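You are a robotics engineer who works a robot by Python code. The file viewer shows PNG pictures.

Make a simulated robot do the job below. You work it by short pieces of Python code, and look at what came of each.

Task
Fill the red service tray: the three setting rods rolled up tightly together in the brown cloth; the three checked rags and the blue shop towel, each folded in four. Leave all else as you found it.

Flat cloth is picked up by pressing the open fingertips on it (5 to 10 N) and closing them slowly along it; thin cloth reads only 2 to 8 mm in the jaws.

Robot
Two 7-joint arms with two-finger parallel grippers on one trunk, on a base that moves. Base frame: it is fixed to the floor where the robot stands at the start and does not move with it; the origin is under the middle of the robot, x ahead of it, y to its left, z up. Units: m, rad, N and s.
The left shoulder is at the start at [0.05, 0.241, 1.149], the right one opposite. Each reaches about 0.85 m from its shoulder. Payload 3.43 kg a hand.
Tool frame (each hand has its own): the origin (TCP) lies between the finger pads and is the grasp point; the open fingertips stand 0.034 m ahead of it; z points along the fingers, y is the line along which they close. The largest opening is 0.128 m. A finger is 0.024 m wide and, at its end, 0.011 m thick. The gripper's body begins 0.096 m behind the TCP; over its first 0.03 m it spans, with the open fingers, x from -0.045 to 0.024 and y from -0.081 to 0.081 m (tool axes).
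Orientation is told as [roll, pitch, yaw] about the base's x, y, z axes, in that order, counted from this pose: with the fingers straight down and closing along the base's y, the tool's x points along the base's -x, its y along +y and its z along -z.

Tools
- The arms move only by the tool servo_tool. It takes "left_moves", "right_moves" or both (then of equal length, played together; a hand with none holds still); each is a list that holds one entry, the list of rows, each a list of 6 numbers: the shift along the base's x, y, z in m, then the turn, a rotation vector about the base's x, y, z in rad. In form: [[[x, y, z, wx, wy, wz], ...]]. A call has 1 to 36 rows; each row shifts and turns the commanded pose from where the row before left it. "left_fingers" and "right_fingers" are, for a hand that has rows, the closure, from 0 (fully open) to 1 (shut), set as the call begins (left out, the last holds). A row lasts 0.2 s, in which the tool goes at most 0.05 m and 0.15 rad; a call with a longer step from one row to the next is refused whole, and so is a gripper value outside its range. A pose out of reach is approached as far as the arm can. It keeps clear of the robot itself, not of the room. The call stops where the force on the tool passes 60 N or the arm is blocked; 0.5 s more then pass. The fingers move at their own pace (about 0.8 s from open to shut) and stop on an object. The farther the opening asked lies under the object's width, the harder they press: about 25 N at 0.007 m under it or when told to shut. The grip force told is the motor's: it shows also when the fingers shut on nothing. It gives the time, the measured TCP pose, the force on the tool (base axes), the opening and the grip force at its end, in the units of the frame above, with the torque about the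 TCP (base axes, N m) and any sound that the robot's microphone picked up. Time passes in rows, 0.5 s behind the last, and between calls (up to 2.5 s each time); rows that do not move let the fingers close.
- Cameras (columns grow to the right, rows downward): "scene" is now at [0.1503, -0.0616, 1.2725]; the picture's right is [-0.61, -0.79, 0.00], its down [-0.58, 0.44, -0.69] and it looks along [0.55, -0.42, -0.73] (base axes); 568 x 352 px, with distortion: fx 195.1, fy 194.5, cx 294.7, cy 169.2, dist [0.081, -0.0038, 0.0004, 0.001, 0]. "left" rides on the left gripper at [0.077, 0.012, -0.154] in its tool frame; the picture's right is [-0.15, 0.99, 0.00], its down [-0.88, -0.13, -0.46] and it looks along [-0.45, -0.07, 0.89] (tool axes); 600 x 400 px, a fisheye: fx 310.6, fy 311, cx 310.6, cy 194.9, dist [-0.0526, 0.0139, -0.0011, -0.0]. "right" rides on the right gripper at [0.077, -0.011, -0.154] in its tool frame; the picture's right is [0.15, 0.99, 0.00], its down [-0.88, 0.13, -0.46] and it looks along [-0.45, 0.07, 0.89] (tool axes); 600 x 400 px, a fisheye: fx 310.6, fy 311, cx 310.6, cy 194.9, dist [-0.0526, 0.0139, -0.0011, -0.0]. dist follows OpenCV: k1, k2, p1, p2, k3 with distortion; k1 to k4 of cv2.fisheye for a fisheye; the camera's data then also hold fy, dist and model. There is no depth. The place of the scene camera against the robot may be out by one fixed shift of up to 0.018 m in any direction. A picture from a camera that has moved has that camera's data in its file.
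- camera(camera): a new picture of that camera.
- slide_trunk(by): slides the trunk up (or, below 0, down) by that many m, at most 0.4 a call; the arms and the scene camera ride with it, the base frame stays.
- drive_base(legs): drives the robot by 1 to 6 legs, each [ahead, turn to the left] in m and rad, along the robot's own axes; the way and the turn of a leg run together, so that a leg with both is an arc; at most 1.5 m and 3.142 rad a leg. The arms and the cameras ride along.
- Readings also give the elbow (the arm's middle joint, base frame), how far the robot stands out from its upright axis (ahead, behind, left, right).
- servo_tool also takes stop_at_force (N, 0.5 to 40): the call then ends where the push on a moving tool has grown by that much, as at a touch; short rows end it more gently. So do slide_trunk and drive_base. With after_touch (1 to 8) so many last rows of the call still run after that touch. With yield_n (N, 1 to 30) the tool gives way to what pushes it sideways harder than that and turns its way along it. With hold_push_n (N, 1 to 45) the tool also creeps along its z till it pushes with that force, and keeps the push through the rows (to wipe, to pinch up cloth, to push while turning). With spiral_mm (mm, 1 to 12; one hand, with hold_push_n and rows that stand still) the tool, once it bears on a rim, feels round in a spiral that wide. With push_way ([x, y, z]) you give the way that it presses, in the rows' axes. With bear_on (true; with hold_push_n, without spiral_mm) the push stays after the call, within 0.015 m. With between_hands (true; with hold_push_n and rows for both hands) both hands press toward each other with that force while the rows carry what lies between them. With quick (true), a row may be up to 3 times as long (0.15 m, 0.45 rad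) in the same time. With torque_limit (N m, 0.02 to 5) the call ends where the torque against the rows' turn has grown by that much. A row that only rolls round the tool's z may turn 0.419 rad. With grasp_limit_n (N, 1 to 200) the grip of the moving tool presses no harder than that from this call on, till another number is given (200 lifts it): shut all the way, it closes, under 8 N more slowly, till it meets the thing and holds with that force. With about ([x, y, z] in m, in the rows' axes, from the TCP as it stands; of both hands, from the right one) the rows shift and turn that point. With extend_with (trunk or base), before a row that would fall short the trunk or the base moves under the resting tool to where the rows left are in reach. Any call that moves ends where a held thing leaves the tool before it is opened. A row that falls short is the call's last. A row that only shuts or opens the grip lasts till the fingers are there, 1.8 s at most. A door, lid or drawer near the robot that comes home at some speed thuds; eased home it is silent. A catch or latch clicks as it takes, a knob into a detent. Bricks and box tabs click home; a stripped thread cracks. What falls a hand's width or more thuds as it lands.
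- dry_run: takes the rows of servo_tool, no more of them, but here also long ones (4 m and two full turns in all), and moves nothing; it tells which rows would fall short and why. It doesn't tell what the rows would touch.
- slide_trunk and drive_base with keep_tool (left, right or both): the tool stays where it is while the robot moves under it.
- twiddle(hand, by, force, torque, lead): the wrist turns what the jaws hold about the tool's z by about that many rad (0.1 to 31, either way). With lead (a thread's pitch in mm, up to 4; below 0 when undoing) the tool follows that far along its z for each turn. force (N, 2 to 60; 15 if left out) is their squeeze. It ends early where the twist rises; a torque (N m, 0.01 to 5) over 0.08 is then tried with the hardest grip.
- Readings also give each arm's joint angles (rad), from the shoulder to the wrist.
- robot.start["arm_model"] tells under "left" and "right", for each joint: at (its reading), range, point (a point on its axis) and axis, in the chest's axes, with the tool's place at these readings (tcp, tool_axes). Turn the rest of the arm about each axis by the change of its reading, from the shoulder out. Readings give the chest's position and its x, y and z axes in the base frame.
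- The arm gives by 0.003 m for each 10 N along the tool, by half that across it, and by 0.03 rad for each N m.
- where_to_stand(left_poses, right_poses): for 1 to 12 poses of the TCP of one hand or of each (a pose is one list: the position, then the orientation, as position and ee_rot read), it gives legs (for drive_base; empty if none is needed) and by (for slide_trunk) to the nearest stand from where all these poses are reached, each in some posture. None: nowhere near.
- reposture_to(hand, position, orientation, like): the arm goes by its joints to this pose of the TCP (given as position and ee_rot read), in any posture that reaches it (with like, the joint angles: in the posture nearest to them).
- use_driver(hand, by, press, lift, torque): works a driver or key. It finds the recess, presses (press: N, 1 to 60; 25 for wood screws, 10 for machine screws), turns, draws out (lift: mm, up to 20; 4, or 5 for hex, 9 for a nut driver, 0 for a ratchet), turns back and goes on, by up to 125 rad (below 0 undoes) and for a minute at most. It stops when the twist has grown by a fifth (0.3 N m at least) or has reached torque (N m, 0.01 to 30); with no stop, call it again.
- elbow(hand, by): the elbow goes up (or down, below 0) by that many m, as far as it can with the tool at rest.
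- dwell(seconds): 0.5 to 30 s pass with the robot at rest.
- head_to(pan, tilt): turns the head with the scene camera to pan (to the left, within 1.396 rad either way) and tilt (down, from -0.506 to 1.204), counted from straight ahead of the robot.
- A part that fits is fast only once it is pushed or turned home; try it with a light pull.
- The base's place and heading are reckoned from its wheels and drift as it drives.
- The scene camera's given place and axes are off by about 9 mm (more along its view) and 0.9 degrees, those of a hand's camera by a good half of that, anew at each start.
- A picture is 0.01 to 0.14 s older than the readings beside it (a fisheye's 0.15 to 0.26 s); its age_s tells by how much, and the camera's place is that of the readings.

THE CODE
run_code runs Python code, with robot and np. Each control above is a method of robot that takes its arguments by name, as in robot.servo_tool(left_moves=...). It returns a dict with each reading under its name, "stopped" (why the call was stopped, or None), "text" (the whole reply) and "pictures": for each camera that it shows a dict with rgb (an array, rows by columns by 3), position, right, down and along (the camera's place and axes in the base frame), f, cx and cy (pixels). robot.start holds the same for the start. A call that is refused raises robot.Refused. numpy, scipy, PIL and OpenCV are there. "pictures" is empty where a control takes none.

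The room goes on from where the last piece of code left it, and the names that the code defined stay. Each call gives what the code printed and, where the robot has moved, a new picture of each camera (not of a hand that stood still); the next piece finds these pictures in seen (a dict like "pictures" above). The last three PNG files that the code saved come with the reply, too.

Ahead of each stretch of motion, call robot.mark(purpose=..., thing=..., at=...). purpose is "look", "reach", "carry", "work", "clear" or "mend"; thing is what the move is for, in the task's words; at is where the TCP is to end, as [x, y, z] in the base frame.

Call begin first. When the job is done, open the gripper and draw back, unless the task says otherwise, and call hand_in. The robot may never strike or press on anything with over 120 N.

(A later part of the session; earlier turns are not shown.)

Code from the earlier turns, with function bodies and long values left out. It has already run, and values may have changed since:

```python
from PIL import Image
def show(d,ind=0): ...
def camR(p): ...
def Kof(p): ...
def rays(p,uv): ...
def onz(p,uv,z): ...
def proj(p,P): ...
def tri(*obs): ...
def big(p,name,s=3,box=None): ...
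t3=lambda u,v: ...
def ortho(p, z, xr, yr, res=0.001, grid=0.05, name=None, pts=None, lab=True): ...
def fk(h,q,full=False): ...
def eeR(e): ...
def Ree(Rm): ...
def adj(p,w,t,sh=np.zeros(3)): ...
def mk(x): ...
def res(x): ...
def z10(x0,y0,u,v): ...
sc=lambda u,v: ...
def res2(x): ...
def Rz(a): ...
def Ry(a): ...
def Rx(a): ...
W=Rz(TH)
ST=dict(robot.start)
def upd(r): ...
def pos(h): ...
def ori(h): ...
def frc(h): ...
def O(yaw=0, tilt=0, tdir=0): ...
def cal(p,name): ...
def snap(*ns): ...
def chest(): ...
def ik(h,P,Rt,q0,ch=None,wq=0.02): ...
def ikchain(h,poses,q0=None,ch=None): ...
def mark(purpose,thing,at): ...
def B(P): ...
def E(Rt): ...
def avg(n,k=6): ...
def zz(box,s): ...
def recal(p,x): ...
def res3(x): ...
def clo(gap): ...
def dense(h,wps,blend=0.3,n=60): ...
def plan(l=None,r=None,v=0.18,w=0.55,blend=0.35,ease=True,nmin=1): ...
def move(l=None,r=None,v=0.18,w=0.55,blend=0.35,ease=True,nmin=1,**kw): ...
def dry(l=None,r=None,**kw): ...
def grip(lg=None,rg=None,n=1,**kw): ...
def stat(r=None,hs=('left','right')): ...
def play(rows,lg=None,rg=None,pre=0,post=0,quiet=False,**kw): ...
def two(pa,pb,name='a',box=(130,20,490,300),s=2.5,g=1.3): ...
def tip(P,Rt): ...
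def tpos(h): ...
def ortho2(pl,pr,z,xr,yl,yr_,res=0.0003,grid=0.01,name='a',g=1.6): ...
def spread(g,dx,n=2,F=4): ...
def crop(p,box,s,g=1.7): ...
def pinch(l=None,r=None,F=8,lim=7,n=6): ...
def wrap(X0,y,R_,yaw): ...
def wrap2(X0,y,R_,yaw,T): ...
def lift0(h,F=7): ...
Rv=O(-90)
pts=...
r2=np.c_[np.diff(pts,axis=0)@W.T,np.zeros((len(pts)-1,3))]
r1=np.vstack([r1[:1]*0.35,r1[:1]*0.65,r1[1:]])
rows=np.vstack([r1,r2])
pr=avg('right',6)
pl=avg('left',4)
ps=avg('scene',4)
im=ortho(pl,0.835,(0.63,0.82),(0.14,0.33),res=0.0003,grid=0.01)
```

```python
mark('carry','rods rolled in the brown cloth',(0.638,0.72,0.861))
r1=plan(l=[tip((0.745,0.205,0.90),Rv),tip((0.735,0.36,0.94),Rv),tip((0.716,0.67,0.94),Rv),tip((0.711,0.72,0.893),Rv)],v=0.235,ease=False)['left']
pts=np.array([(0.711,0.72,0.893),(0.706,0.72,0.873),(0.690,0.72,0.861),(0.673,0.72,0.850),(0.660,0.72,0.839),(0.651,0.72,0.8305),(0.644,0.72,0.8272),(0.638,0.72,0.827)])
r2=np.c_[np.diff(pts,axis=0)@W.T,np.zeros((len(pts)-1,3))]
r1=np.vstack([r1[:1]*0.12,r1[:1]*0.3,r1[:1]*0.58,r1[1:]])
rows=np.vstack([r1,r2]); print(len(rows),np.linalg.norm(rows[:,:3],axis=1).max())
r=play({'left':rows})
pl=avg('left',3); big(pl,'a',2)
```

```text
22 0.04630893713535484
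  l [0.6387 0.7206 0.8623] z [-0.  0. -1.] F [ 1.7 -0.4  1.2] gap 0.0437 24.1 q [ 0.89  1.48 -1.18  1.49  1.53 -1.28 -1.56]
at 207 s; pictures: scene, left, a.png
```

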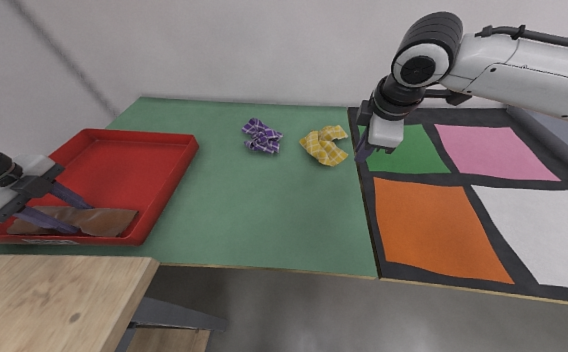

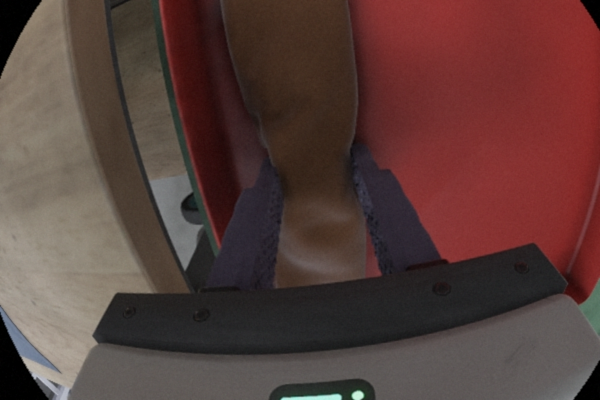

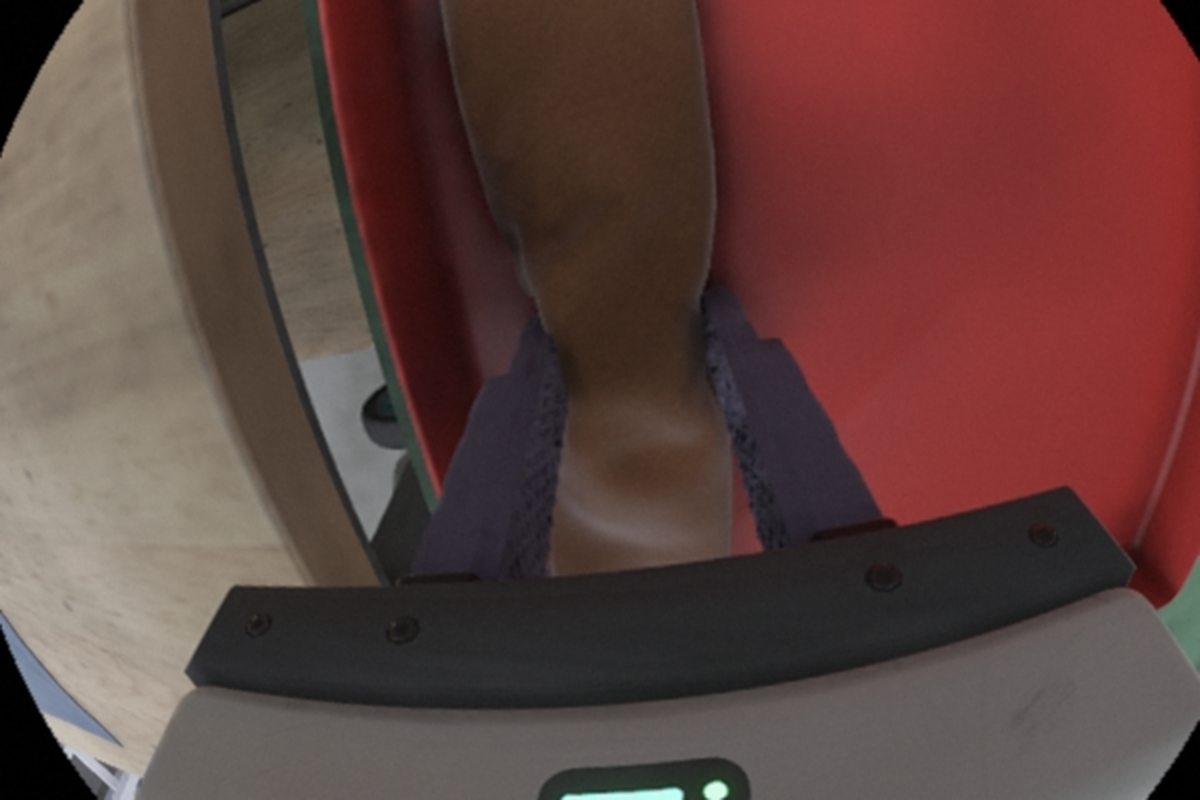

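```python
pl=avg('left',6); ps=avg('scene',6)
im=ortho(pl,0.836,(0.56,0.72),(0.56,0.86),res=0.0003,grid=0.01); Image.fromarray(np.clip(im*2.2,0,255).astype(np.uint8)).save('b.png')
im=ortho(ps,0.836,(0.54,0.74),(0.53,0.91),res=0.0003,grid=0.01); Image.fromarray(np.clip(im*2.0,0,255).astype(np.uint8)).save('c.png')
Image.fromarray(crop(ps,(0,170,170,255),9,2.0)).save('a.png')
```

```text
at 207 s; pictures: b.png, c.png, a.png
```

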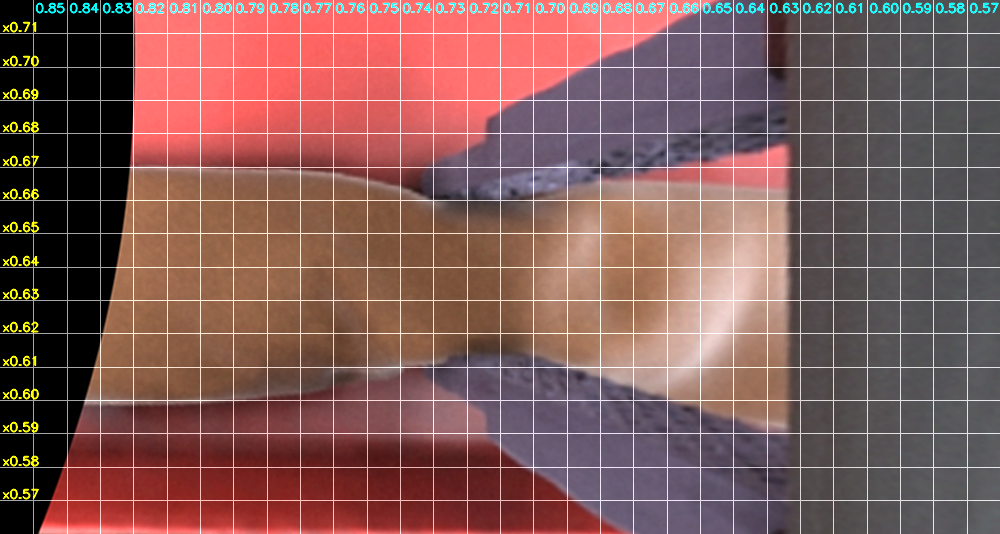

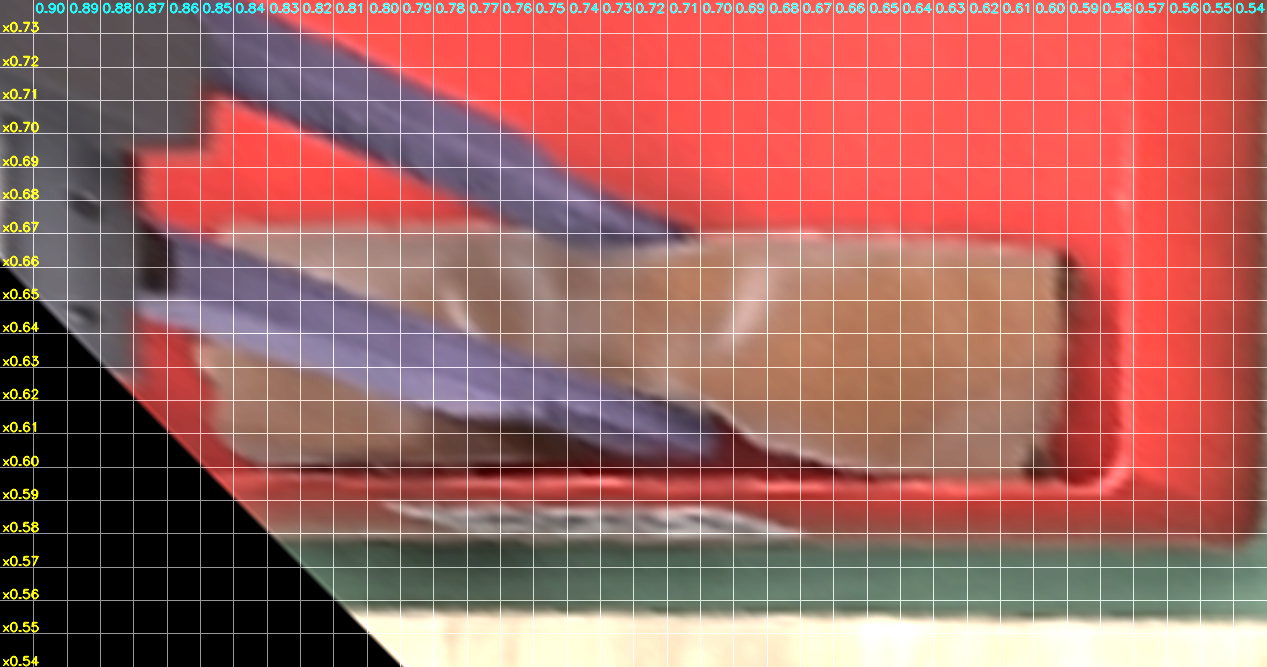

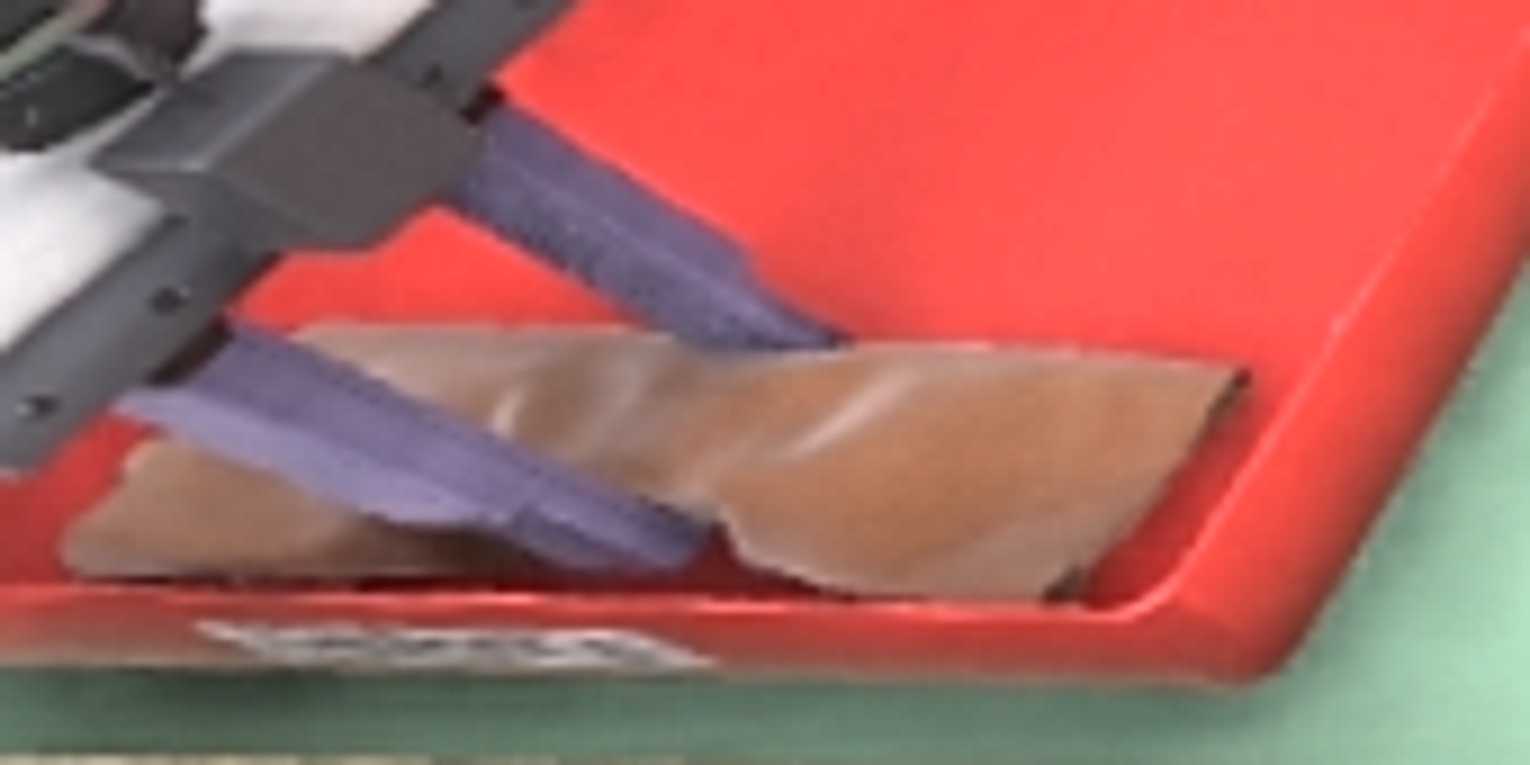

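```python
Y0=0.72
pa=[(0.645,0.862,0),(0.72,0.880,10),(0.79,0.877,16),(0.777,0.857,16),(0.747,0.844,13),(0.70,0.836,6),(0.657,0.8325,0),(0.645,0.830,0),(0.638,0.8272,0)]
path=[tip((x,Y0,z),O(-90,t,0)) for x,z,t in pa]
dry(l=path)
rows=plan(l=path,v=0.14,blend=0.3); print(len(rows['left']))
```

```text
DRY every row is in reach
14
at 207 s; pictures: scene
```

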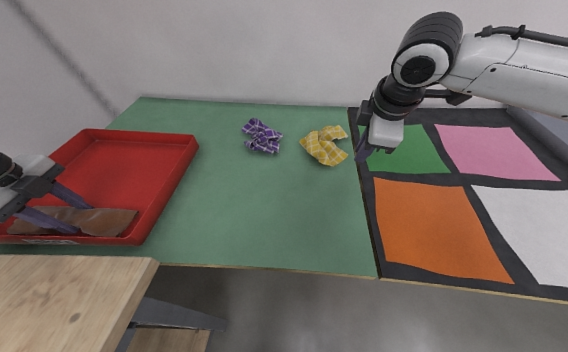

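```python
mark('work','brown cloth round the rods',(0.638,0.72,0.861))
path=[tip((x,Y0,z+0.001),O(-90,t,0)) for x,z,t in pa]
move(l=path,v=0.115,blend=0.3)
pl=avg('left',6); ps=avg('scene',6)
im=ortho(pl,0.836,(0.56,0.72),(0.56,0.86),res=0.0003,grid=0.01); Image.fromarray(np.clip(im*2.2,0,255).astype(np.uint8)).save('b.png')
Image.fromarray(crop(ps,(0,170,170,255),9,2.0)).save('a.png')
```

```text
l [0.6386 0.72   0.8638] z [ 0.   -0.01 -1.  ] F [ 3.6 -0.2  6.9] gap 0.0428 21.2 q [ 0.86  1.48 -1.15  1.49  1.54 -1.27 -1.57]
at 211 s; pictures: scene, b.png, a.png
```

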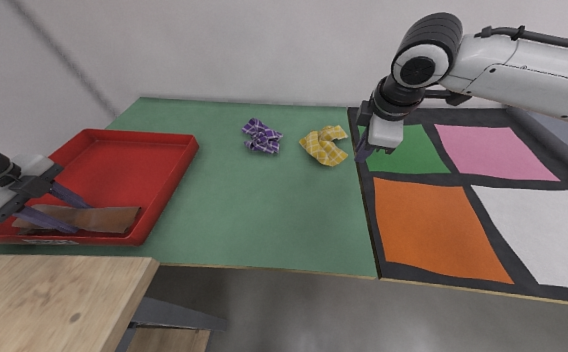

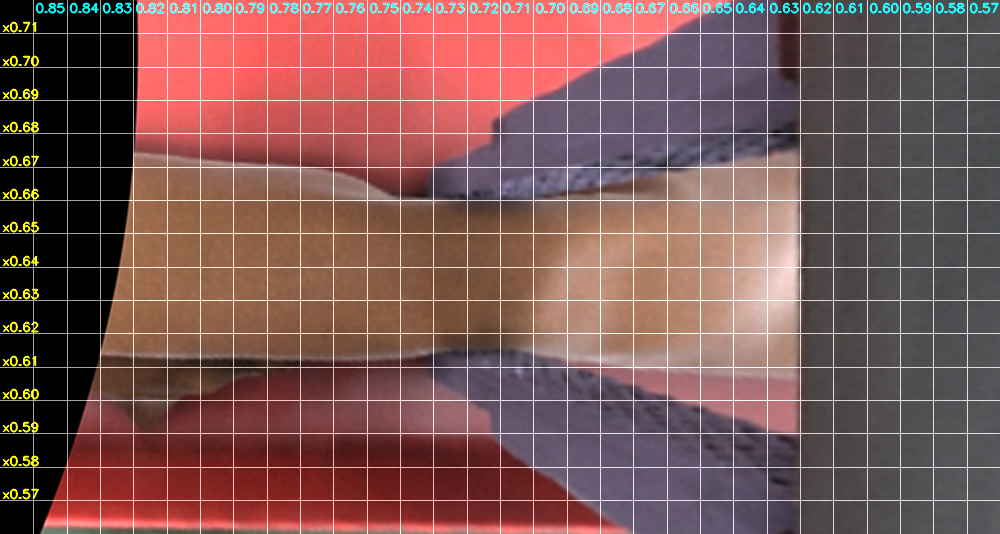

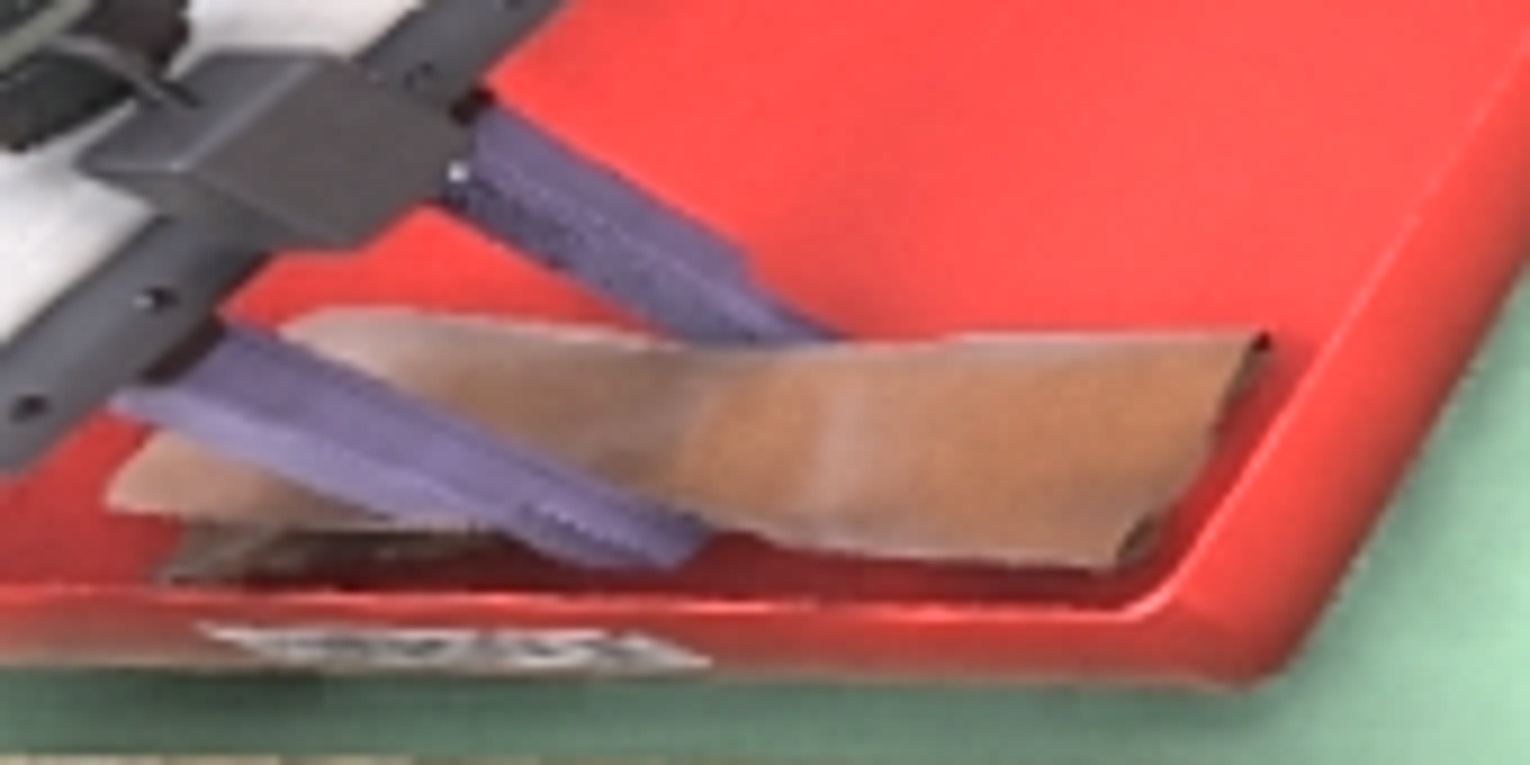

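```python
for x in (0.74,0.76,0.78,0.80):
    print(x,end=' '); dry(l=[tip((0.65,0.72,0.84),Rv),tip((x,0.715,0.84),Rv),tip((x,0.715,0.87),Rv)])
Image.fromarray(crop(pl,(150,0,450,290),4,2.4)).save('a.png')
```

```text
0.74 DRY every row is in reach
0.76 DRY every row is in reach
0.78 DRY every row is in reach
0.8 DRY every row is in reach
at 211 s; pictures: scene, a.png
```

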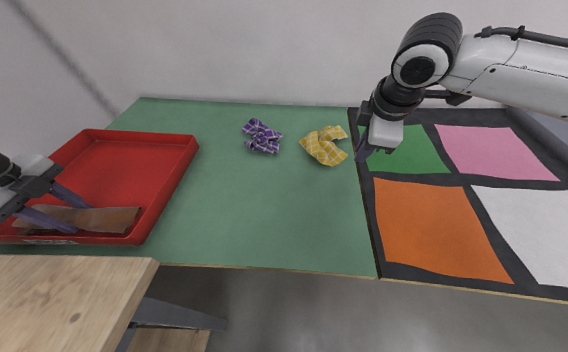

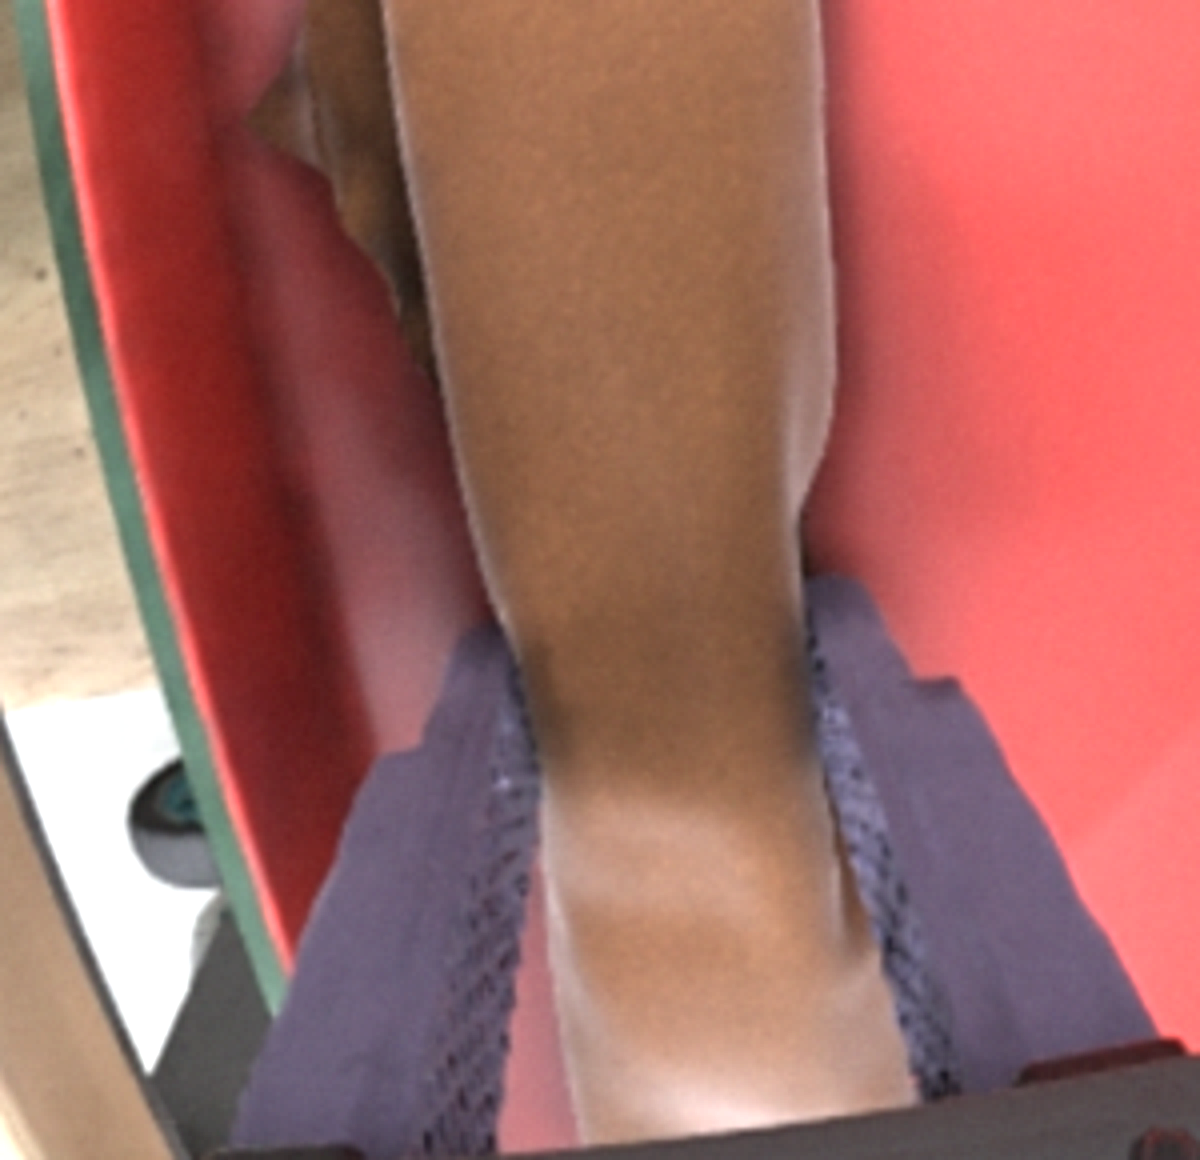

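```python
mark('mend','brown cloth round the rods',(0.79,0.72,0.865))
move(l=[tip((0.65,0.72,0.857),Rv),tip((0.735,0.72,0.853),Rv),tip((0.775,0.72,0.840),Rv),tip((0.79,0.72,0.8325),Rv)],v=0.14,blend=0.3)
grip(lg=0.062,n=1,quiet=True)
move(l=[tip((0.79,0.72,0.87),Rv)],v=0.12)
pl=avg('left',6); ps=avg('scene',6)
im=ortho(pl,0.834,(0.68,0.86),(0.56,0.88),res=0.0003,grid=0.01); Image.fromarray(np.clip(im*2.2,0,255).astype(np.uint8)).save('b.png')
Image.fromarray(crop(ps,(20,130,200,235),8,2.0)).save('a.png')
Image.fromarray(crop(pl,(150,0,450,290),4,2.4)).save('c.png')
```

```text
l [0.7883 0.7197 0.8634] z [-0.  0. -1.] F [-1.5 -1.6 -2.8] gap 0.0426 21.2 q [ 1.18  0.9  -1.15  0.68  1.33 -1.46 -1.82]
  l [0.7902 0.7203 0.9037] z [-0.  0. -1.] F [-1.6 -1.9 -1.8] gap 0.0616 0.1 q [ 1.25  0.92 -1.13  0.73  1.31 -1.54 -1.81]
at 215 s; pictures: scene, left, b.png, a.png, c.png
```

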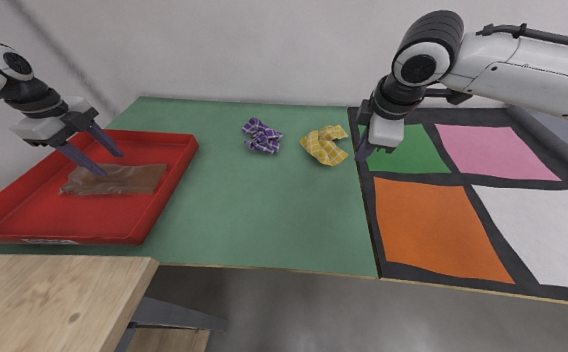

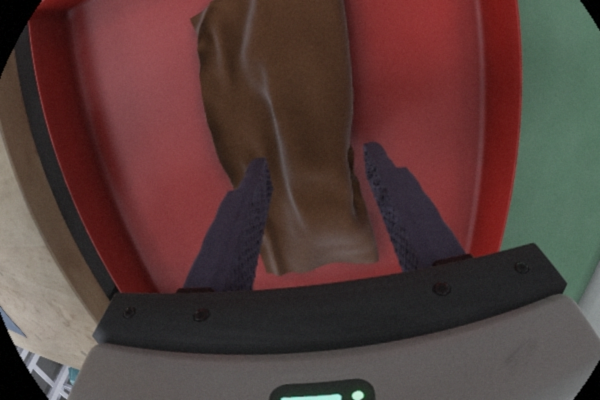

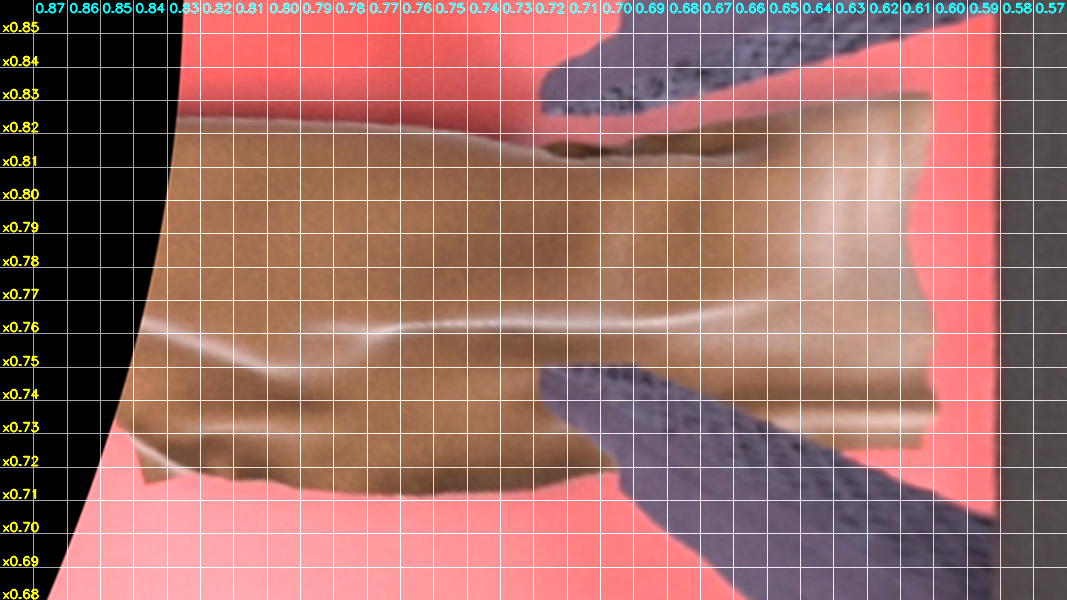

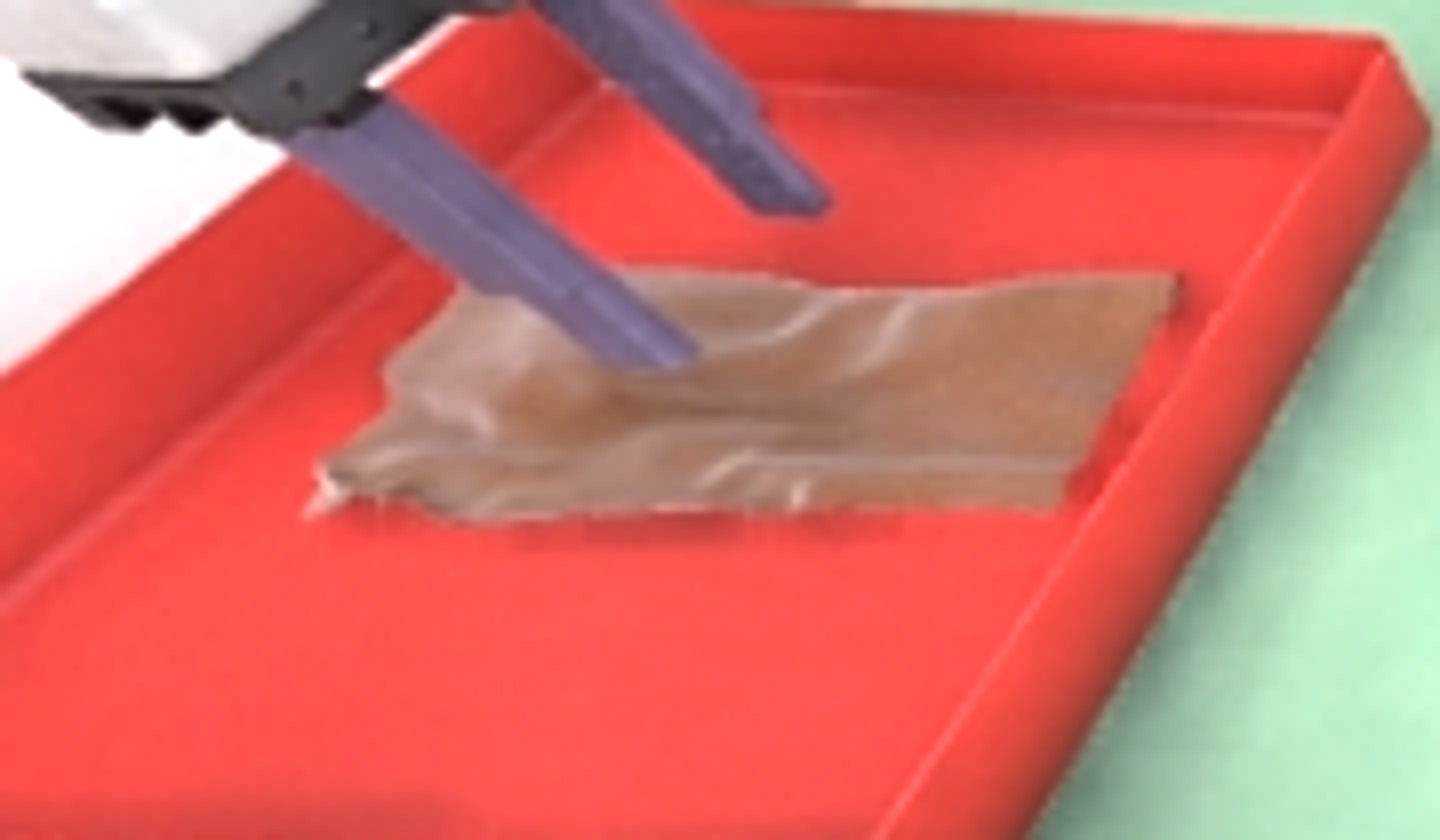

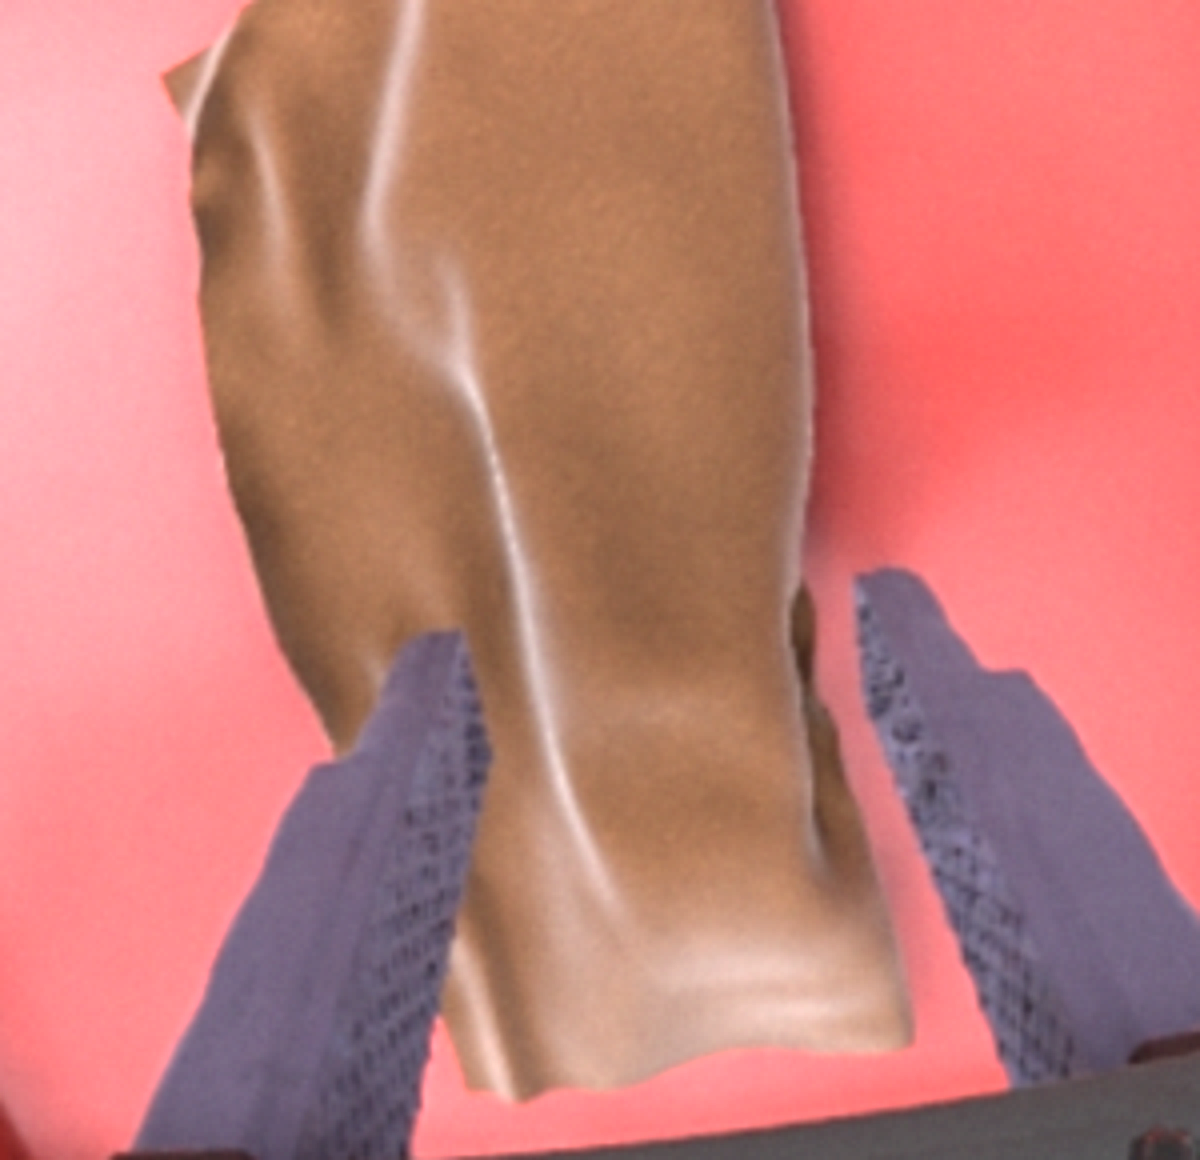

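```python
mark('work','brown cloth round the rods',(0.745,0.722,0.862))
Rt=O(-90,3,0)
move(l=[tip((0.797,0.722,0.85),Rt),tip((0.797,0.722,0.8305),Rt)],lg=0.104,v=0.08,pre=1)
play({'left':np.zeros((4,6))},hold_push_n=5)
d=np.r_[W@np.array([-0.009,0,0]),0,0,0]
play({'left':np.array([d*0.5]+[d]*5+[d*0.5])},hold_push_n=5)
print(tpos('left'))
pl=avg('left',6); ps=avg('scene',6)
im=ortho(pl,0.834,(0.65,0.85),(0.56,0.88),res=0.0003,grid=0.01); Image.fromarray(np.clip(im*2.2,0,255).astype(np.uint8)).save('b.png')
Image.fromarray(crop(ps,(20,130,200,235),8,2.0)).save('a.png')
```

```text
l [0.7952 0.7217 0.8644] z [ 0.06  0.   -1.  ] F [-0.1  0.   2.5] gap 0.104 0.2 q [ 1.15  0.93 -1.1   0.73  1.33 -1.41 -1.81]
  l [0.7953 0.7215 0.8626] z [ 0.06  0.   -1.  ] F [ 0.1 -0.7  3.1] gap 0.104 0.0 q [ 1.15  0.92 -1.1   0.72  1.33 -1.41 -1.81]
  l [0.7419 0.7218 0.8624] z [ 0.05  0.   -1.  ] F [ 3.4 -1.3  6.1] gap 0.1037 0.0 q [ 1.    1.15 -1.07  1.08  1.39 -1.39 -1.68]
[0.7437 0.7218 0.8284]
at 220 s; pictures: scene, left, b.png, a.png
```

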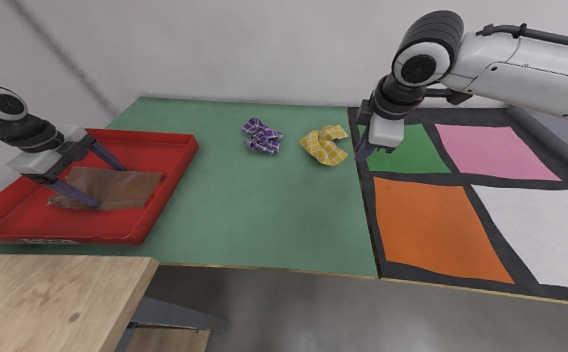

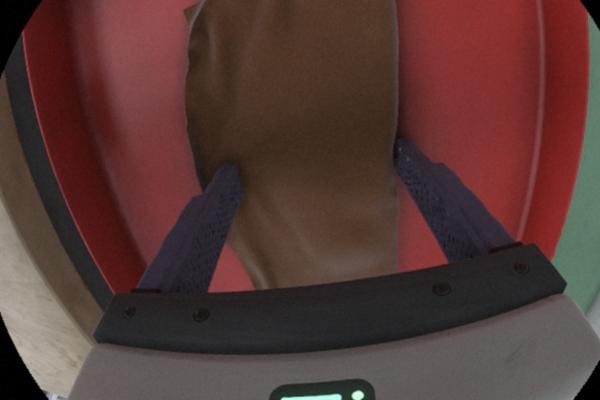

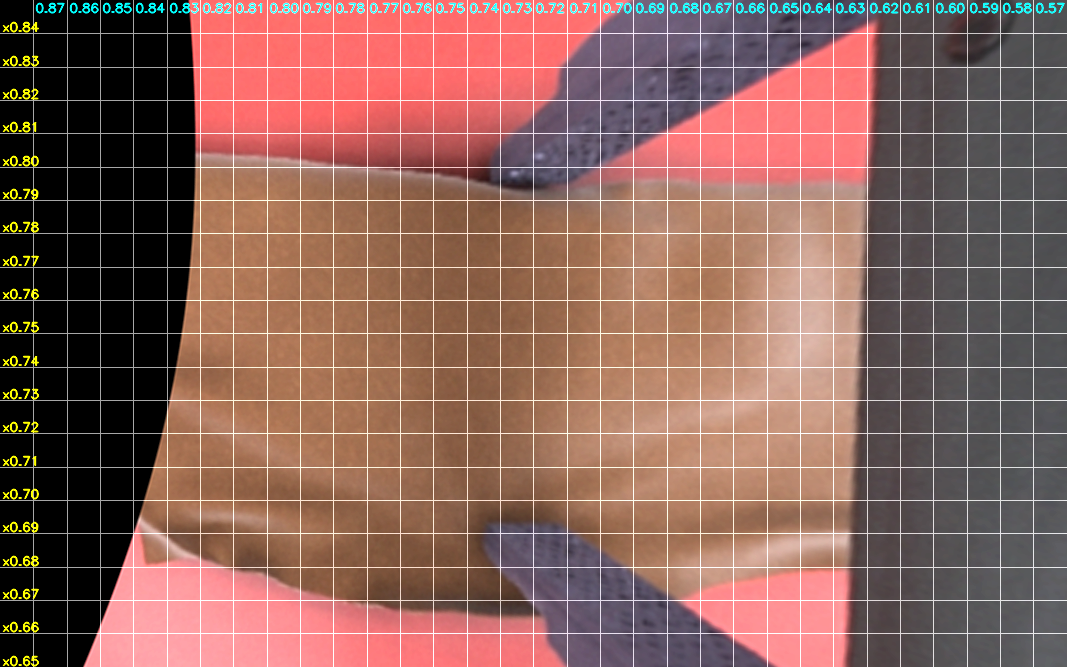

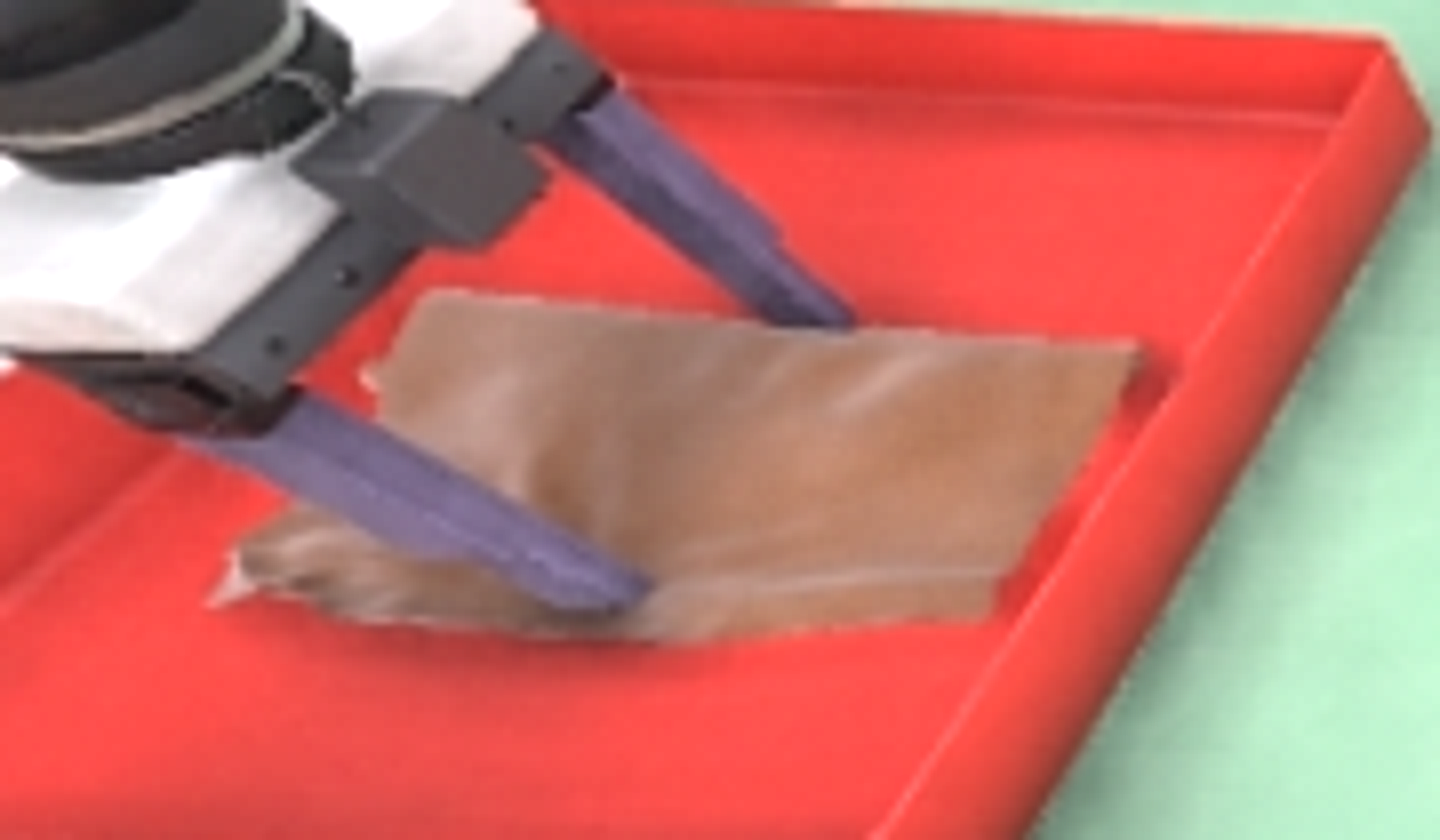

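```python
mark('reach','bundle of rods in the brown cloth',(0.775,0.72,0.862))
move(l=[tip((0.752,0.722,0.851),O(-90,2,0)),tip((0.772,0.72,0.856),Rv)],v=0.08,quiet=True,blend=0.2)
move(l=[tip((0.775,0.72,0.853),Rv)],lg=0.064,v=0.05,post=1)
pl=avg('left',6)
im=ortho(pl,0.836,(0.65,0.85),(0.56,0.88),res=0.0003,grid=0.01); Image.fromarray(np.clip(im*2.2,0,255).astype(np.uint8)).save('b.png')
Image.fromarray(crop(pl,(150,0,450,290),4,2.4)).save('c.png')
print(ST["left joints allow a turn about the tool's z of"])
```

```text
l [0.7756 0.7192 0.8863] z [ 0.  0. -1.] F [-0.8  0.5  1.8] gap 0.0639 0.1 q [ 1.15  0.98 -1.08  0.84  1.31 -1.52 -1.76]
[1.222, -4.712]
at 222 s; pictures: scene, left, b.png, c.png
```

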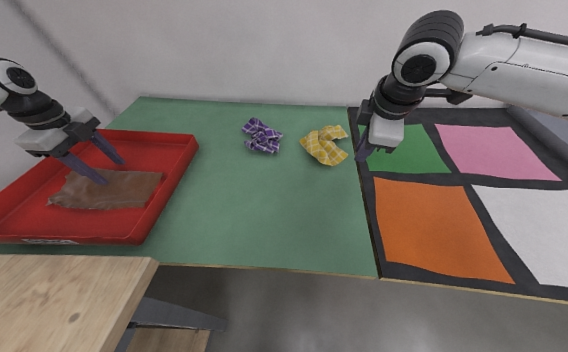

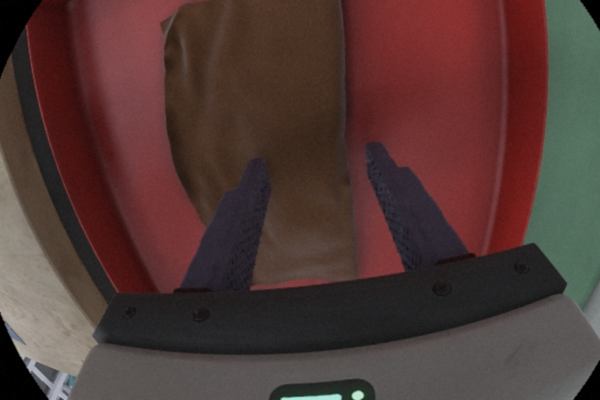

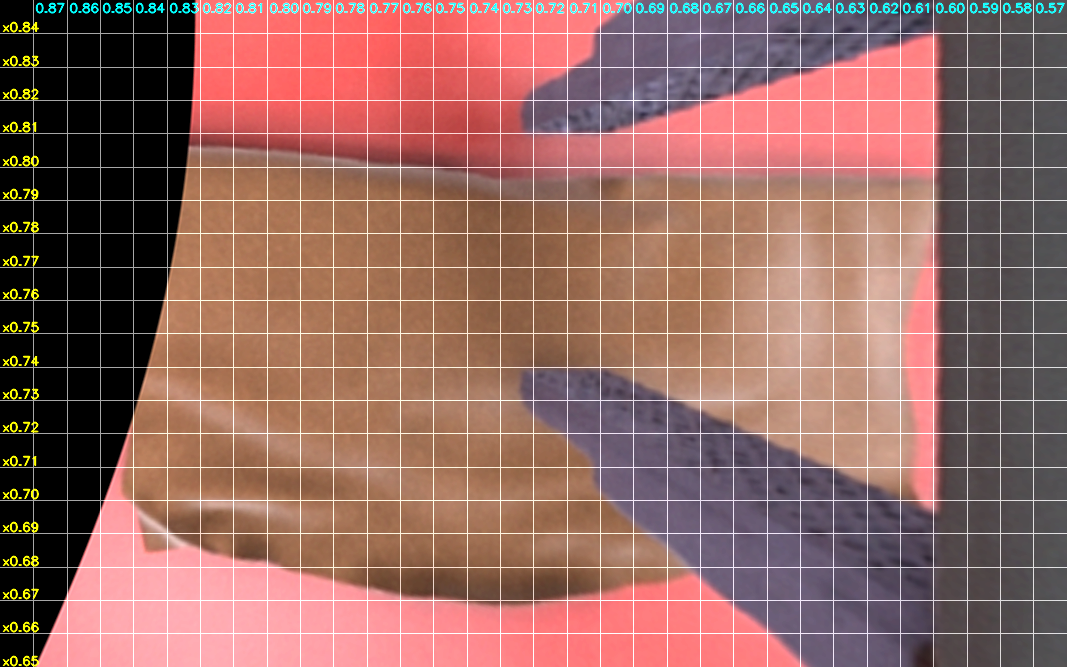

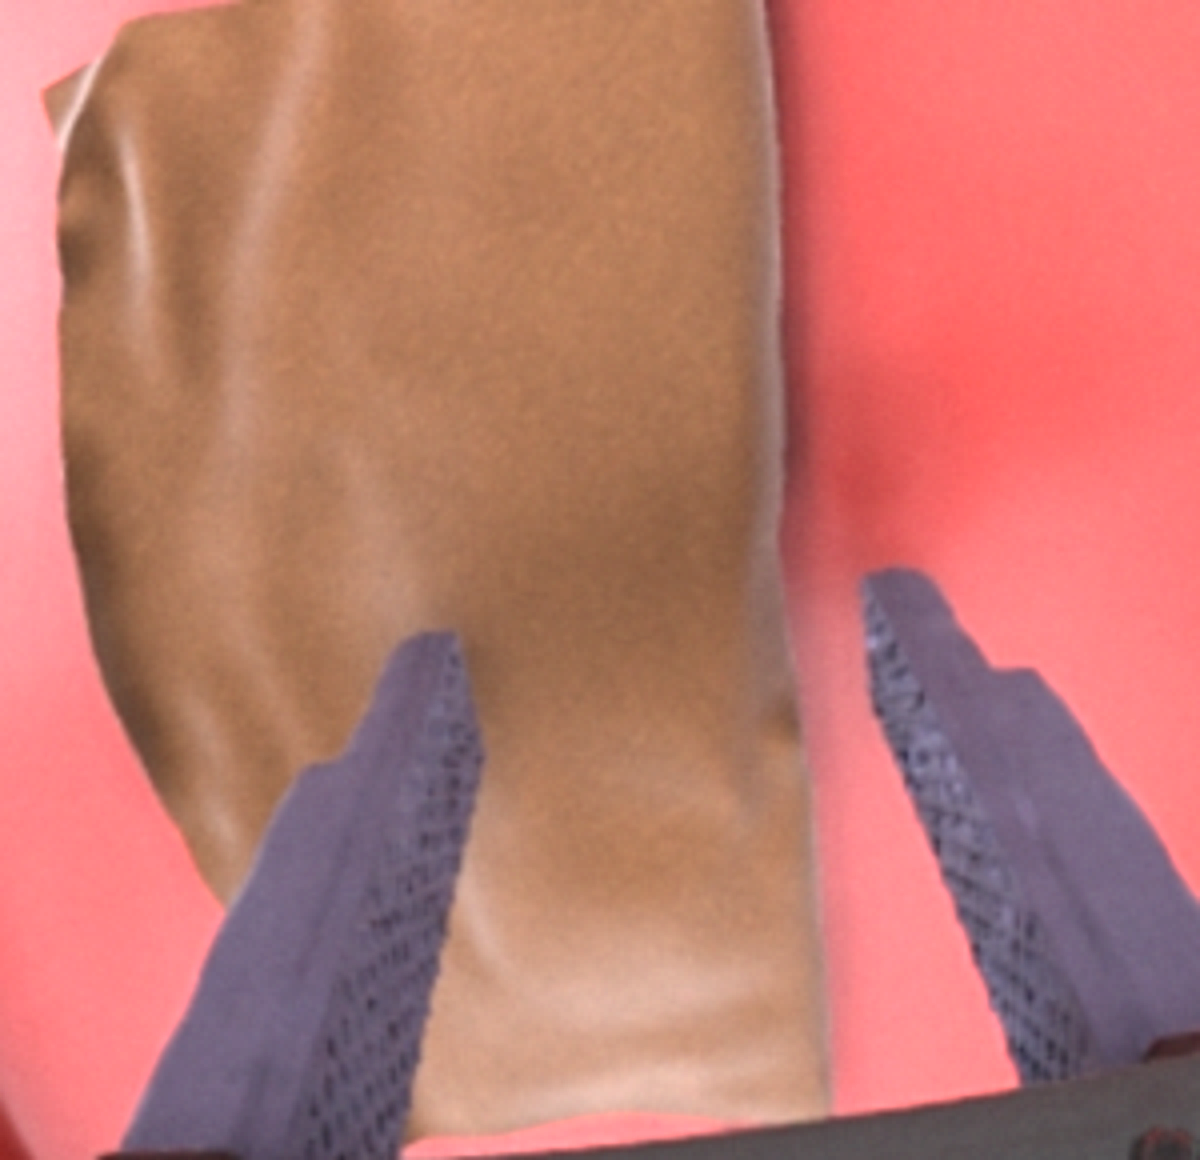

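```python
move(l=[tip((0.7695,0.72,0.848),Rv),tip((0.7695,0.72,0.8278),Rv)],v=0.05,lg=0.066,blend=0.3)
if frc('left')[2]<9:
    grip(lg=0.0,grasp_limit_n=7,n=3)
    grip(lg=0.0,grasp_limit_n=200,n=2)
pl=avg('left',6); ps=avg('scene',4)
im=ortho(pl,0.836,(0.65,0.85),(0.56,0.88),res=0.0003,grid=0.01); Image.fromarray(np.clip(im*2.2,0,255).astype(np.uint8)).save('b.png')
Image.fromarray(crop(ps,(20,130,200,235),8,2.0)).save('a.png')
```

```text
l [0.7691 0.7206 0.8622] z [ 0. -0. -1.] F [ 1.3 -1.9  2.2] gap 0.0669 0.0 q [ 1.1   0.99 -1.07  0.83  1.32 -1.47 -1.77]
  l [0.7694 0.7206 0.8623] z [ 0.   -0.01 -1.  ] F [ 1.2 -2.3  2. ] gap 0.0444 6.6 q [ 1.1   0.99 -1.07  0.83  1.32 -1.47 -1.77]
  l [0.7695 0.7206 0.8624] z [ 0.   -0.01 -1.  ] F [ 1.3 -1.9  2.3] gap 0.0439 23.9 q [ 1.1   0.99 -1.07  0.83  1.32 -1.47 -1.77]
at 227 s; pictures: scene, left, b.png, a.png
```

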